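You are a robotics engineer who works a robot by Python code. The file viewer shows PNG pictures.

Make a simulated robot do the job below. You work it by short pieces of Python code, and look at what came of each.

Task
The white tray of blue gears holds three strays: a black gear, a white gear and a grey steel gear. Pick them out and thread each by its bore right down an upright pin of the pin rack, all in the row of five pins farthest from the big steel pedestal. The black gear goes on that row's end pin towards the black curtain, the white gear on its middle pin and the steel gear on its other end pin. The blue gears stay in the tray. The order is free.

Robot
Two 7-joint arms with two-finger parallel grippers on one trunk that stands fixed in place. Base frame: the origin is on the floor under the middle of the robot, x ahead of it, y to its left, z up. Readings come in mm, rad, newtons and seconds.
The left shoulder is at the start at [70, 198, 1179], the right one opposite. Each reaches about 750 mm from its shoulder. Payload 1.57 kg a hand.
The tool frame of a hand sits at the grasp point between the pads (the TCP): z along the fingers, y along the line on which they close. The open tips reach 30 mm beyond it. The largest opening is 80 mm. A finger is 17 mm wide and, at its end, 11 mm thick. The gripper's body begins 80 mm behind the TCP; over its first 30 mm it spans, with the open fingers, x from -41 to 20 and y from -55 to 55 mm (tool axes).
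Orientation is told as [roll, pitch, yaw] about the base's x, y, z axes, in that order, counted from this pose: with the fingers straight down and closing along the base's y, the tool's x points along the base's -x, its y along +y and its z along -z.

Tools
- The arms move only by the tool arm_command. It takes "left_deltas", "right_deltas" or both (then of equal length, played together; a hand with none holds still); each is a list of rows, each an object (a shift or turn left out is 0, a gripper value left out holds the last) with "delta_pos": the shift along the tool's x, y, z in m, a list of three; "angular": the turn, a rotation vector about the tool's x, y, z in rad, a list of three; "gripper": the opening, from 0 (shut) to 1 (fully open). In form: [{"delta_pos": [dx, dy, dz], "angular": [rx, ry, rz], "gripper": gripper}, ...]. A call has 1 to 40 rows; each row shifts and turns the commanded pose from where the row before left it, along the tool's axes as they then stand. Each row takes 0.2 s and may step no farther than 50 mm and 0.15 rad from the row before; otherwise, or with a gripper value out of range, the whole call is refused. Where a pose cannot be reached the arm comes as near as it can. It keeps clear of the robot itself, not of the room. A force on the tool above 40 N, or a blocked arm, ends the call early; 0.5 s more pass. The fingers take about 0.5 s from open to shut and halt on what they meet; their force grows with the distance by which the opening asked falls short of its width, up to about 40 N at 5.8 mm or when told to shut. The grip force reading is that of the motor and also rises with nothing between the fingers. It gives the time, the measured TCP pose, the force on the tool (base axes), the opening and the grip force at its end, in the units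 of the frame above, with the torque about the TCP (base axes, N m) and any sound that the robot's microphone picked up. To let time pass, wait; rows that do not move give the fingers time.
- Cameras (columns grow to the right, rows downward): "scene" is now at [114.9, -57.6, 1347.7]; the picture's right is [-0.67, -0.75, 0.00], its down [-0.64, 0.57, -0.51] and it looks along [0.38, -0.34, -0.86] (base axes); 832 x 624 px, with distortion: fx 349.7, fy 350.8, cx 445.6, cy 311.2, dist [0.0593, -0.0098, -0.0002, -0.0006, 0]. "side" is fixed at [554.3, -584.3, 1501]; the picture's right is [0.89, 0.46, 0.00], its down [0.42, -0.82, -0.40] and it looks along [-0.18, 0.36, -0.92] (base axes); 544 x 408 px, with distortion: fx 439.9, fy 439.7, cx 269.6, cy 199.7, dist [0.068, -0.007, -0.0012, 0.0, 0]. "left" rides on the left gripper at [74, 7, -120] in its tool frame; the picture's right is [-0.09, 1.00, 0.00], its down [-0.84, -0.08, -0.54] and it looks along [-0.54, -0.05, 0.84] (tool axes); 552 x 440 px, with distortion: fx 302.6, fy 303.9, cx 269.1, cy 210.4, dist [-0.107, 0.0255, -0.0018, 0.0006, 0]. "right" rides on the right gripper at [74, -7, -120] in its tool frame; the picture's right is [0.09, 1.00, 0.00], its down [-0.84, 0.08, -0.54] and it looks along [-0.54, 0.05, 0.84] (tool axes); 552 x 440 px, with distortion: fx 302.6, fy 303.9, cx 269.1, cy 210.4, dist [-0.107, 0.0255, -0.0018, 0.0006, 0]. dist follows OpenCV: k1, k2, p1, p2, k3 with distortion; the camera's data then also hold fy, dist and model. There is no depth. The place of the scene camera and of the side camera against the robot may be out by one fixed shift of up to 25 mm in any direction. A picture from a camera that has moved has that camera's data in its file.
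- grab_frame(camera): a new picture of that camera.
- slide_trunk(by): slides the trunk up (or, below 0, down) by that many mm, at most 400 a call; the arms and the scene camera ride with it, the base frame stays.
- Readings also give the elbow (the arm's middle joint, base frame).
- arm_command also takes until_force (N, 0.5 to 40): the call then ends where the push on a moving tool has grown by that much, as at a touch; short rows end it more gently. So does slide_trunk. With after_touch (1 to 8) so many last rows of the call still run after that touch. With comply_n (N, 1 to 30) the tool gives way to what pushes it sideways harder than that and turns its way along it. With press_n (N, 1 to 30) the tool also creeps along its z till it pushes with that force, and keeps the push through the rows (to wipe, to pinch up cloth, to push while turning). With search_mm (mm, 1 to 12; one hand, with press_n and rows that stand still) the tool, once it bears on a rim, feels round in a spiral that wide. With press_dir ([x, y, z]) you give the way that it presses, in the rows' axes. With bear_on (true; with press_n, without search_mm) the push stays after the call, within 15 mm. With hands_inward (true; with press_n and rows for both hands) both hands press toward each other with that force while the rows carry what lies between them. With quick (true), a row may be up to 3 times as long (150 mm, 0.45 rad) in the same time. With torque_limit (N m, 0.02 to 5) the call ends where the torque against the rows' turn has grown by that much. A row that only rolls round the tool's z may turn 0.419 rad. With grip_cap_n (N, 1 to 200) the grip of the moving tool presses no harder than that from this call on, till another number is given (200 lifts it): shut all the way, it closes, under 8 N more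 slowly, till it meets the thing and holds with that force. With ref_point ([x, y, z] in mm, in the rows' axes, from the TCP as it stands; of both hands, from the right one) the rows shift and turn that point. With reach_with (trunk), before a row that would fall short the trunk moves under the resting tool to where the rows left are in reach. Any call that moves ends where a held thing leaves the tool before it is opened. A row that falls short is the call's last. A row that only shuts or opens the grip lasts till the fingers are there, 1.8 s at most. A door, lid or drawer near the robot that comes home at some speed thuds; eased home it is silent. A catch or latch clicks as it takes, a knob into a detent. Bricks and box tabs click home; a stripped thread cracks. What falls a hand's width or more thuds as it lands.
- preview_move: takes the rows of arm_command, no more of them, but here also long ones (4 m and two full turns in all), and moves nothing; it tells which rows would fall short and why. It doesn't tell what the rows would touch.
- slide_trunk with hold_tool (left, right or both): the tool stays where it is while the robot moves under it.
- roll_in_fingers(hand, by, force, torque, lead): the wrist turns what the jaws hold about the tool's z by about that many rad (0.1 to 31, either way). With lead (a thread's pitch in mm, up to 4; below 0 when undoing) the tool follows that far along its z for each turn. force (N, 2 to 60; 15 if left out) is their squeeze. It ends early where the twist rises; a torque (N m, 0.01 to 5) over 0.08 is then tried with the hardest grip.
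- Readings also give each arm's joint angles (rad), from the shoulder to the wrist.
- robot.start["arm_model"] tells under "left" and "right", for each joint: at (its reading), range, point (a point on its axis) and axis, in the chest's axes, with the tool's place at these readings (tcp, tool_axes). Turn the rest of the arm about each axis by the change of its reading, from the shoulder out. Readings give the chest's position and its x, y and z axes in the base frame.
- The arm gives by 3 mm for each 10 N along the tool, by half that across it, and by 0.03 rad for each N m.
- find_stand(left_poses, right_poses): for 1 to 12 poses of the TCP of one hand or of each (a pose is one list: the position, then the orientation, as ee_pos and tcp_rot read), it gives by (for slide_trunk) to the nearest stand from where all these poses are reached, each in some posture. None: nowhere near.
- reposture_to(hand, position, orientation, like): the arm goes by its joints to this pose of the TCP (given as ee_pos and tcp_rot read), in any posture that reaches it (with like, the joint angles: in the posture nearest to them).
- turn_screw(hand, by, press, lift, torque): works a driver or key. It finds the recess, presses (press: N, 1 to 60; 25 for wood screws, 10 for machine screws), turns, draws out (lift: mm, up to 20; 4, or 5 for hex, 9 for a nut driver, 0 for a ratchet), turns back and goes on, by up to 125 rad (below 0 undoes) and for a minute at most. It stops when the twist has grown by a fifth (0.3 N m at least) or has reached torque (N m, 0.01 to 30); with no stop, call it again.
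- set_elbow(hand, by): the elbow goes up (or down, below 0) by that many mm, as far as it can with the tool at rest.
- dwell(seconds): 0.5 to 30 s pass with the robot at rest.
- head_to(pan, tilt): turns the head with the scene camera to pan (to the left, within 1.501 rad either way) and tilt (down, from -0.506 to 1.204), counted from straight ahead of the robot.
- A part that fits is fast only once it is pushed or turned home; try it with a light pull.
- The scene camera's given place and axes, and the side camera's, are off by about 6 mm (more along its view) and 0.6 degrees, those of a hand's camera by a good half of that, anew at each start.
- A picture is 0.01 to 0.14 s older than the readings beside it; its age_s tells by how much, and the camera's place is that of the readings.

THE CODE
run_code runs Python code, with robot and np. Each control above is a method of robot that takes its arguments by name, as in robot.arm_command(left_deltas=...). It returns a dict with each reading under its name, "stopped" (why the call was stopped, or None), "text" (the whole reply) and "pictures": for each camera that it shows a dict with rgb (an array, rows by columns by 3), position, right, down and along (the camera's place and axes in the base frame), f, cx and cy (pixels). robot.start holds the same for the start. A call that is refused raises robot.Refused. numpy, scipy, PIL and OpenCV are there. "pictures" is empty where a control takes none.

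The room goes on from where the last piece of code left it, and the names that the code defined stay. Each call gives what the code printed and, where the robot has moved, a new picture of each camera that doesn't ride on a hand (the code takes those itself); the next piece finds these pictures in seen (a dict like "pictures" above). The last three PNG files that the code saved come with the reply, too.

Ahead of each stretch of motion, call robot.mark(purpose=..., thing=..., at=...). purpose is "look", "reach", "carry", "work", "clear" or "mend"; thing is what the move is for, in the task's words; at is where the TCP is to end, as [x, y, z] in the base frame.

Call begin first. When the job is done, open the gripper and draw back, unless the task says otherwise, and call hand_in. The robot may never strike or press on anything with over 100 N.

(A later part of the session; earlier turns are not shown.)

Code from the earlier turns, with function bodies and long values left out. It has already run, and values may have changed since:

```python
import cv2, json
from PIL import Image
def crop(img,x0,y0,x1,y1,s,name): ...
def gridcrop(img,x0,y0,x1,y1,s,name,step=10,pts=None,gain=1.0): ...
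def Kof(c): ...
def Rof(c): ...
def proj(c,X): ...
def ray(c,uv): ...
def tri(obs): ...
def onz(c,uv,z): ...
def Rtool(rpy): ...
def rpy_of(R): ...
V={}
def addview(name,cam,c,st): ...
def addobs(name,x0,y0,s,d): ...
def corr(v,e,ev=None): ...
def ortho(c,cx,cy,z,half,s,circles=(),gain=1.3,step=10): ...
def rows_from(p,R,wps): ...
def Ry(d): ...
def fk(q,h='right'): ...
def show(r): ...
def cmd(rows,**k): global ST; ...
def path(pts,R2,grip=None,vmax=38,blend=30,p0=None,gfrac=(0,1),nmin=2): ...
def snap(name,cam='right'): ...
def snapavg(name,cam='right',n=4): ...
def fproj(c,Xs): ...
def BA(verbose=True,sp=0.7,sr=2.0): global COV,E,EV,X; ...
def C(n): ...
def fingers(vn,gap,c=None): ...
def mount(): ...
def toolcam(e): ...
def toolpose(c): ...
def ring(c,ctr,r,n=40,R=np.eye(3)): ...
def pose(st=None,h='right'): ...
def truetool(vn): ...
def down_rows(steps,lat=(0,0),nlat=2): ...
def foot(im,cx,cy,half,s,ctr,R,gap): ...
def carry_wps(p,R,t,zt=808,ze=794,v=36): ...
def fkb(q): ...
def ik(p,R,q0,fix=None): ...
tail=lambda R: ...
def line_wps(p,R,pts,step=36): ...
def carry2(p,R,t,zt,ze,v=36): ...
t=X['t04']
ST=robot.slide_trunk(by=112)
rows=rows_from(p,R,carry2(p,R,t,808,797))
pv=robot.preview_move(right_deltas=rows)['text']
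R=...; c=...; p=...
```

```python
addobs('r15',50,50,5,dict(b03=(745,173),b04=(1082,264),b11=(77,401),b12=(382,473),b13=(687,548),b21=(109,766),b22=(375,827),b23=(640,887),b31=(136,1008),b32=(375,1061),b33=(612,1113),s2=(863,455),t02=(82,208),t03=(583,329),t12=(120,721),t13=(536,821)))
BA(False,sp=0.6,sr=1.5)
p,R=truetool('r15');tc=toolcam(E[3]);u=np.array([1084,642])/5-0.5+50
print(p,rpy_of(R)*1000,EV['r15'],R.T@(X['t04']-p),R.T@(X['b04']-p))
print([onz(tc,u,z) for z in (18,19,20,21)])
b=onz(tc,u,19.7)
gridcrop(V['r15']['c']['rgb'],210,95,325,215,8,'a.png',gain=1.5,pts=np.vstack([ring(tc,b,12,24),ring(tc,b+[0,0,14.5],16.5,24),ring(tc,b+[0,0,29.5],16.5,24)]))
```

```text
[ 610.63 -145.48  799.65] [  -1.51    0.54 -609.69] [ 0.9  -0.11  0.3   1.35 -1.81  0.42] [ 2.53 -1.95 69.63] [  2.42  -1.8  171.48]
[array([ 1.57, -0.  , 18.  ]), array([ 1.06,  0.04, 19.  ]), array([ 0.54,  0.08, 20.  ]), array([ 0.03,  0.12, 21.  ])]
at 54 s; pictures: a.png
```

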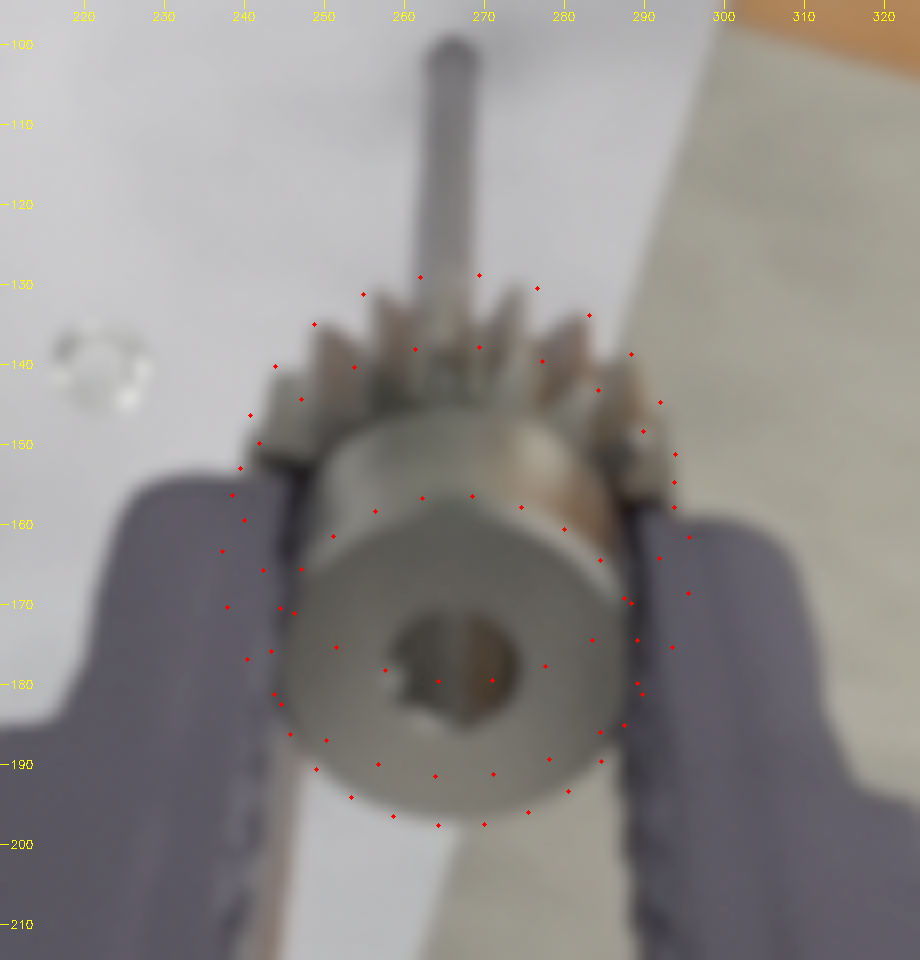

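```python
rows=[{'delta_pos':[0.001,-0.0011,0.005]},{'delta_pos':[0.0008,-0.0009,0.005]}]
pv=robot.preview_move(right_deltas=rows)['text'];print(pv)
cmd(rows);print(ST['right_joint angles'])
c=snapavg('r16')
def track(a,b):
    ks=list(V[a]['obs']);g=[cv2.cvtColor(V[n]['c']['rgb'],cv2.COLOR_RGB2GRAY) for n in (a,b)]
    p0=np.array([V[a]['obs'][k] for k in ks],np.float32);p1=proj(C(b),[X[k] for k in ks]).astype(np.float32)
    p2,st,_=cv2.calcOpticalFlowPyrLK(g[0],g[1],p0,p1.copy(),winSize=(13,13),maxLevel=0,flags=cv2.OPTFLOW_USE_INITIAL_FLOW)
    for k,u,s,v in zip(ks,p2,st,p1):
        if s and np.linalg.norm(u-v)<6 and k[0]!='s': V[b]['obs'][k]=u.astype(float)
track('r15','r16');BA(sp=0.6,sr=1.5)
p,R=truetool('r16');print(len(V['r16']['obs']),p,rpy_of(R)*1000,R.T@(X['t04']-p),R.T@(X['b04']-p))
```

```text
every row is in reach
t 55.2 pos [606.4, -145.7, 788.1] rot [-0.001, -0.001, -0.61] F [-0.6, 0.1, -1.5] T [0.0, -0.04, 0.0] gap 22.8 gf 40.1 stopped None
  > right joints allow a turn about the tool's z of: [2.094, -4.189]
[1.25, 0.122, -1.018, 0.714, 0.974, -1.639, 1.089]
scene0 rms 0.17 max 0.84 s2 [ 0.02  0.16 -0.03  0.15 -0.2   0.31]
side0 rms 0.21 max 0.76 s2 [ 0.02  0.03  0.03 -0.    0.2  -0.02]
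left0 rms 0.19 max 0.47 t10 [ 0.31  0.07  0.   -0.22 -0.65  0.95]
right0 rms 0.18 max 0.69 s2 [ 0.15 -0.61  0.14 -0.17  1.16  0.13]
r1 rms 0.27 max 1.10 s1 [-0.4   0.55  0.15 -1.72 -1.07 -0.  ]
sc1 rms 0.14 max 0.52 wh [-0.   -0.14  0.04 -0.22 -0.21 -0.32]
r2 rms 0.18 max 0.58 t20 [-0.05 -0.74  0.24  0.37  1.63  0.1 ]
r4 rms 0.20 max 0.65 t20 [-0.51  0.46 -0.43  0.71  0.03 -0.89]
r7 rms 0.07 max 0.10 black [-0.18  0.96  0.05 -0.58 -0.71 -0.39]
r8 rms 0.04 max 0.07 g3 [ 0.17 -0.21  0.37  0.35  0.11  0.2 ]
r9 rms 0.20 max 0.60 s1 [ 0.31 -0.95  0.25  0.94  0.78 -0.5 ]
r10 rms 0.10 max 0.18 black2 [-0.7   0.15 -0.19 -0.59  0.15  0.14]
r11 rms 0.21 max 0.44 b31 [-0.01  0.07 -1.16  1.6  -0.03  0.83]
r13 rms 0.23 max 0.57 g3 [ 0.25  0.45 -0.07 -0.95  0.47  0.36]
r15 rms 0.11 max 0.25 s2 [ 1.2   0.09  0.27  1.6  -1.6   0.32]
r16 rms 0.19 max 0.75 t12 [-0.47 -0.38  0.16 -1.34 -0.65  0.3 ]
[[-17.46  -7.16  -7.08  -1.37  -9.99  -0.15]
 [ 16.89 -15.03  -8.97  -0.04   4.42  -0.46]
 [  1.38   3.97   2.22  -1.56  -4.99   7.92]
 [  1.25   1.51  -0.18   7.79  -1.97   4.25]] [0.32 0.37 1.05 0.87 0.88 1.03]
14 [ 605.93 -145.67  789.01] [  -3.      0.41 -610.71] [-1.43  1.3  59.17] [ -1.53   1.61 161.06]
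at 55 s; pictures: scene, side
```

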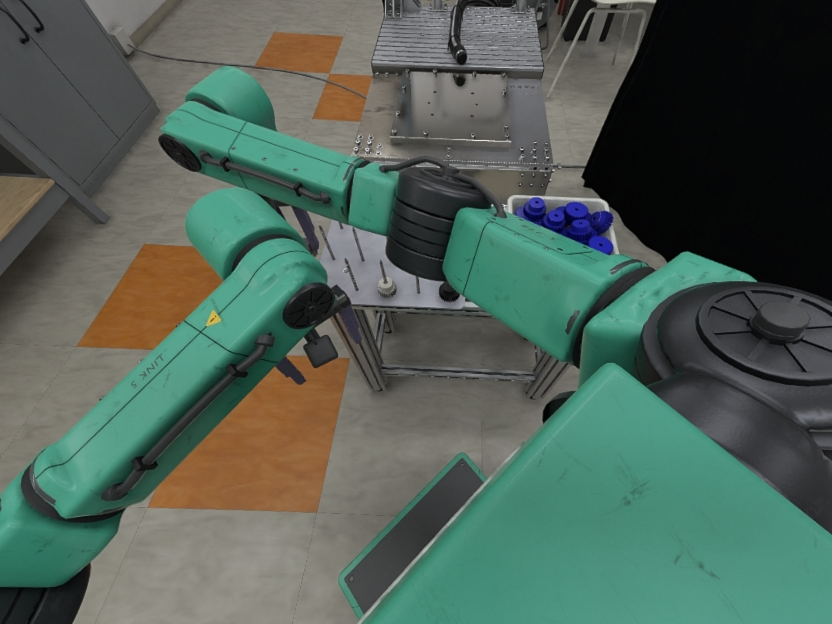

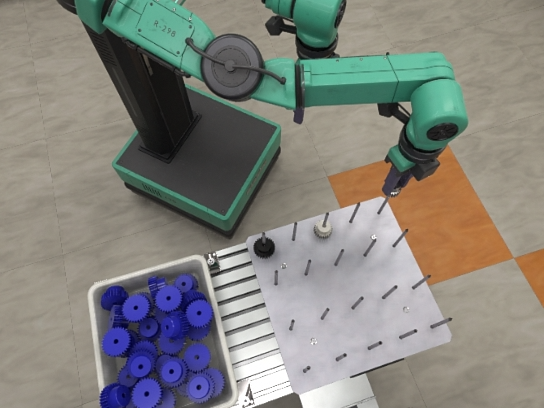

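```python
rows=[{'delta_pos':[-0.0007,0.0004,0.002]},{'delta_pos':[-0.0006,0.0004,0.002]}]
pv=robot.preview_move(right_deltas=rows)['text'];print(pv)
if 'every row' in pv:
    cmd(rows);print(ST['right_joint angles'])
    c=snapavg('r17');track('r15','r17');BA(False,sp=0.6,sr=1.5)
    p,R=truetool('r17');print(len(V['r17']['obs']),p,rpy_of(R)*1000,R.T@(X['t04']-p),R.T@(X['b04']-p),onz(toolcam(E[3]),u,19.7))
```

```text
every row is in reach
t 55.9 pos [607.3, -146.4, 782.8] rot [-0.001, 0.0, -0.61] F [0.1, 0.1, -0.5] T [-0.01, 0.0, 0.01] gap 22.8 gf 39.8 stopped None
  > right joints allow a turn about the tool's z of: [2.094, -4.014]
[1.26, 0.103, -1.026, 0.663, 0.979, -1.616, 1.07]
13 [ 607.6  -146.24  784.56] [  -3.62   -0.4  -611.78] [ 0.4   1.02 54.83] [  0.4    1.4  156.81] [ 0.69  0.07 19.7 ]
at 56 s; pictures: scene, side
```

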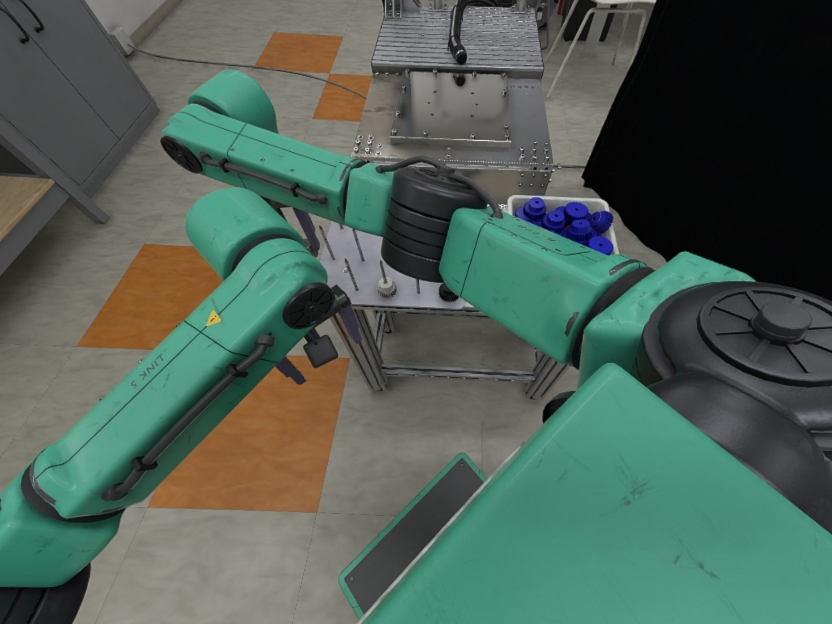

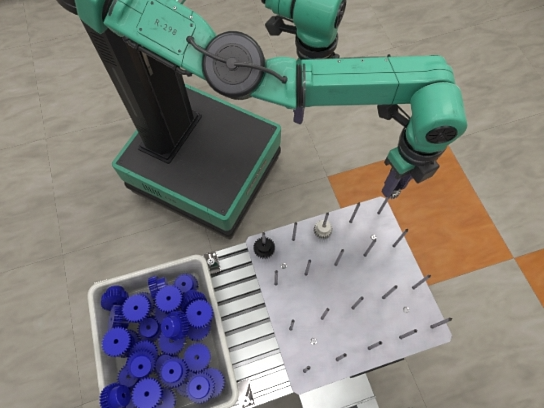

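```python
ST=robot.slide_trunk(by=-109,until_force=10);show(ST)
c=snapavg('r18');p,R=pose();print(p,rpy_of(R)*1000)
gridcrop(c['rgb'],170,90,360,320,4,'a.png',gain=1.4)
```

```text
t 63.2 pos [607.7, -147.2, 676.5] rot [0.002, -0.003, -0.61] F [3.5, 0.2, 2.1] T [-0.03, -0.04, 0.01] gap 22.8 gf 39.7 stopped None
[ 608.38 -147.44  678.07] [  -1.43   -2.38 -610.9 ]
at 63 s; pictures: scene, side, a.png
```

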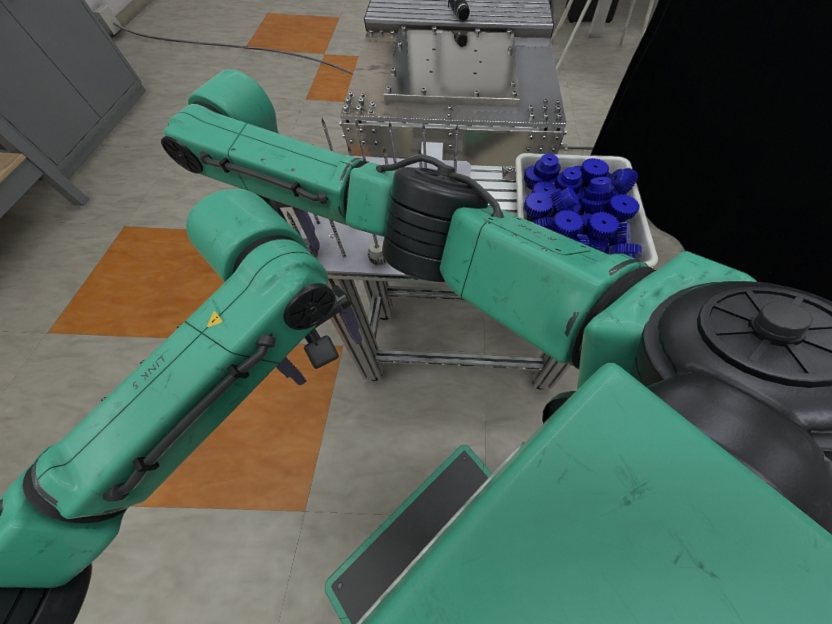

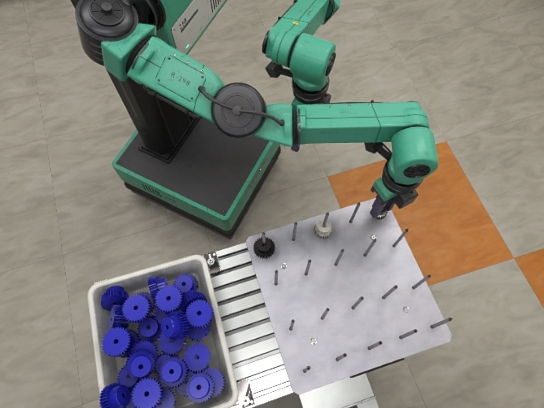

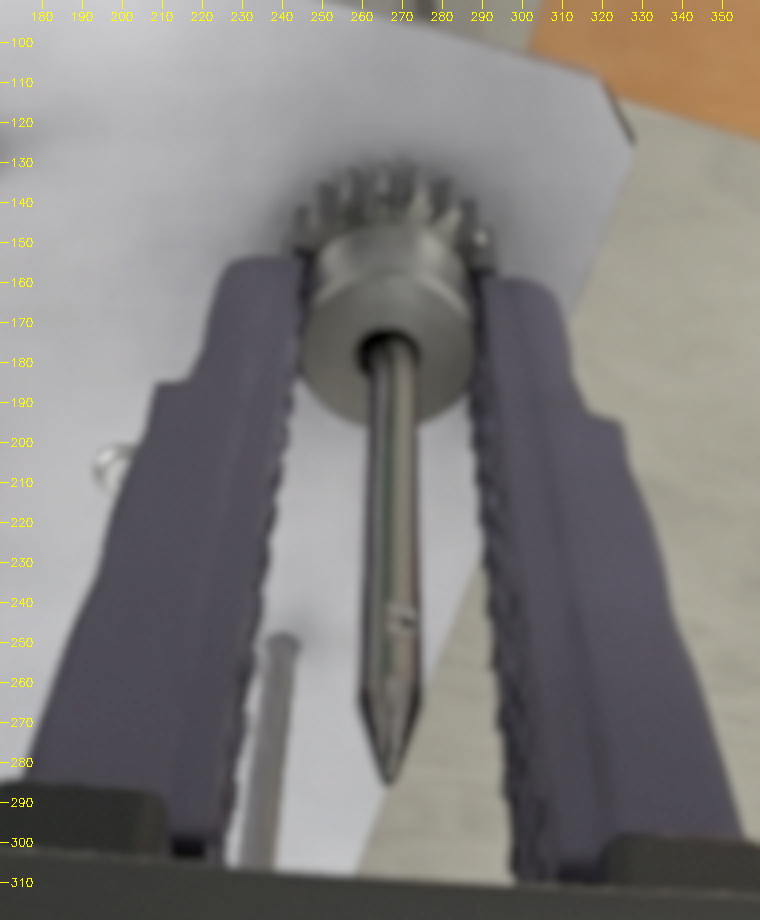

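```python
robot.mark(purpose='clear',thing='steel gear',at=[float(p[0]),float(p[1]),877.])
cmd([{'gripper':46/80}])
ST=robot.slide_trunk(by=200);show(ST)
c=snapavg('r19');gridcrop(c['rgb'],0,0,340,200,4,'a.png',gain=1.3)
c=snapavg('si19','side');gridcrop(c['rgb'],70,180,470,408,3,'b.png',step=50)
Image.fromarray(np.hstack([gridcrop(V[n]['c']['rgb'],80,245,250,408,4,None,step=50) for n in('side0','si19')])).save('c.png')
```

```text
t 64.6 pos [610.1, -145.9, 674.8] rot [-0.001, 0.0, -0.61] F [-0.4, 0.3, 0.4] T [-0.01, 0.01, -0.03] gap 45.9 gf 0.0 stopped None
  > right joints allow a turn about the tool's z of: [2.094, -4.014]
t 67.6 pos [609.1, -147.2, 876.3] rot [-0.003, 0.003, -0.608] F [0.3, -0.2, -0.1] T [0.03, -0.01, -0.02] gap 45.9 gf 0.0 stopped None
at 68 s; pictures: scene, side, a.png, b.png, c.png
```

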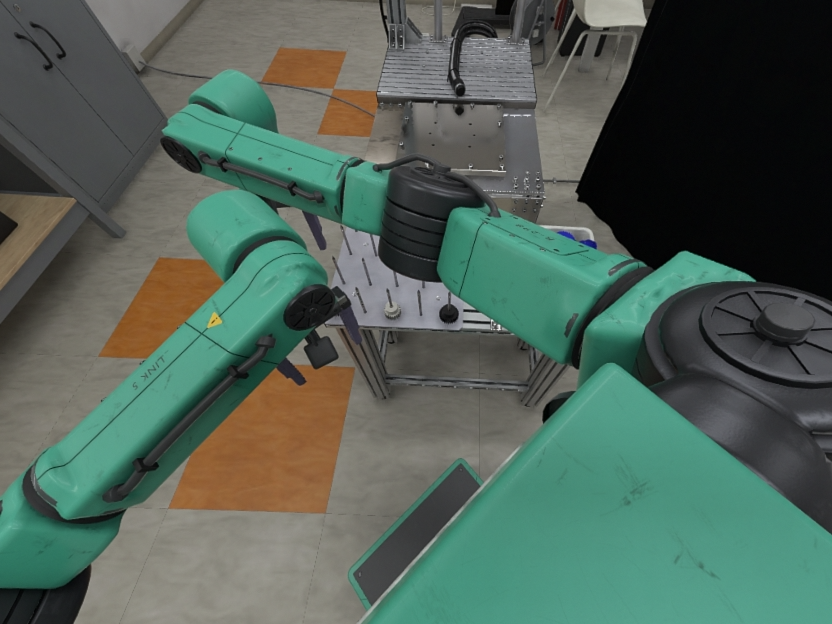

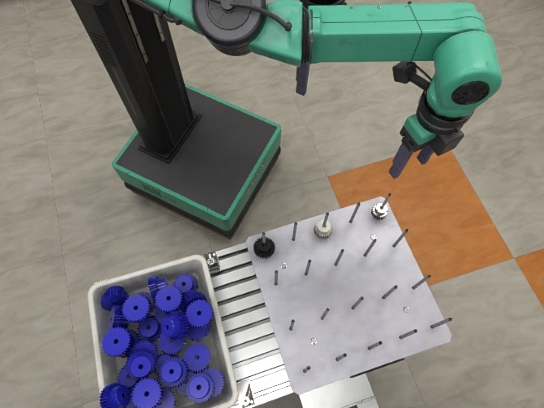

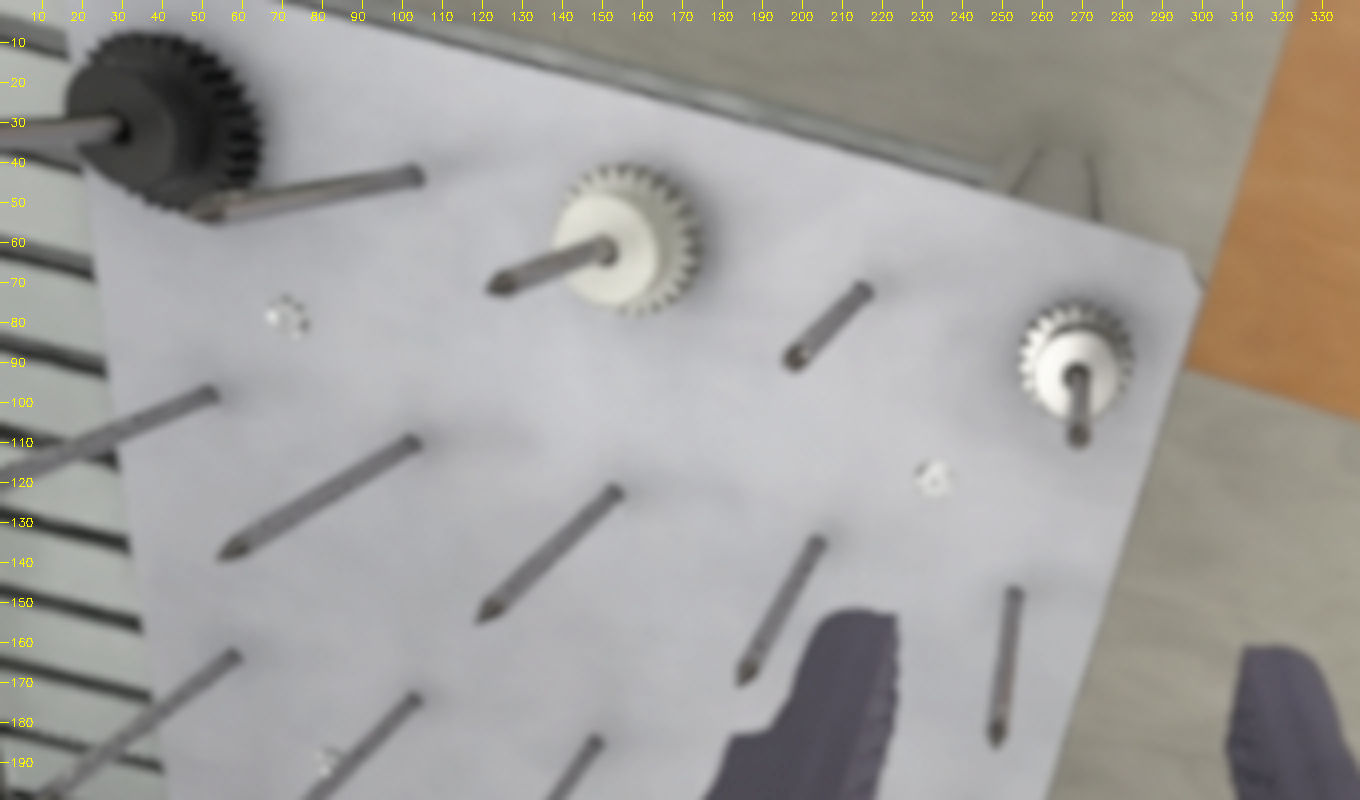

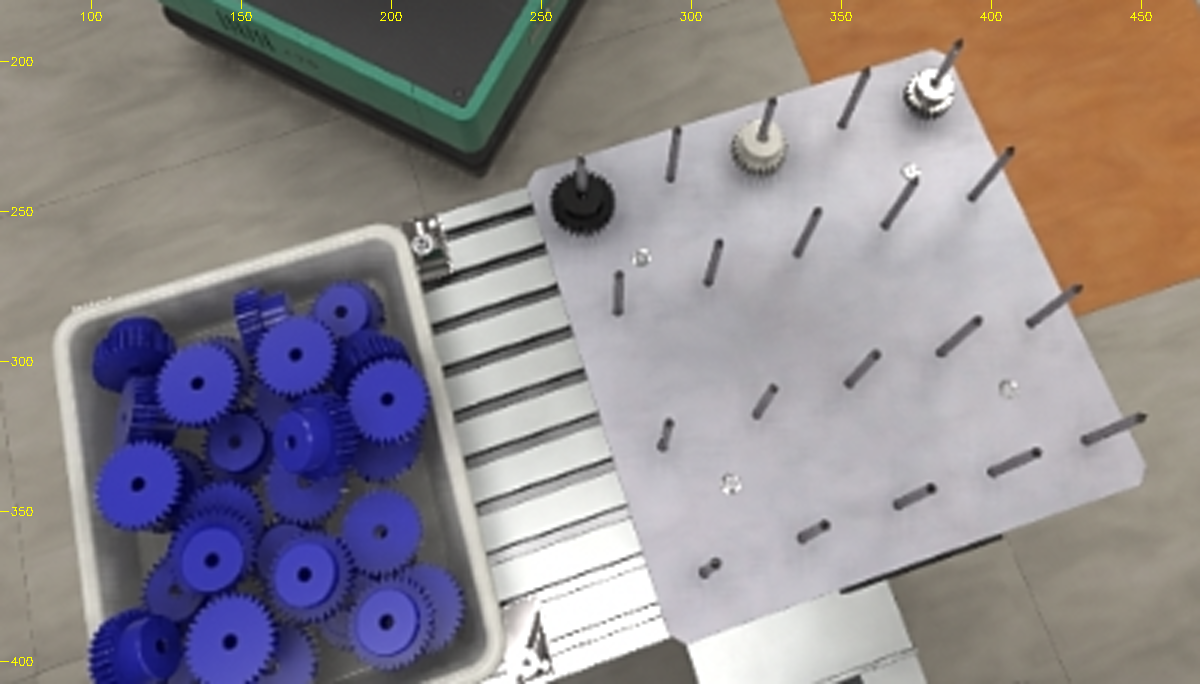

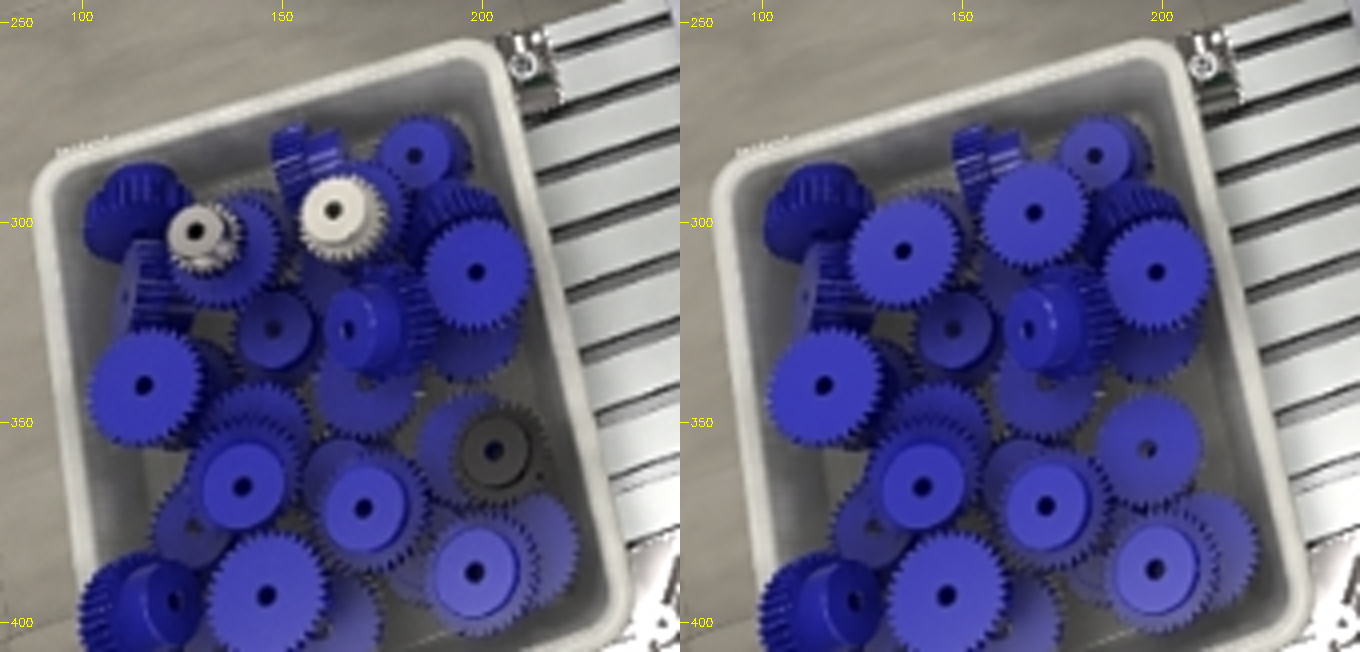

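Request:
hand_in()

```text
Handed in.
```

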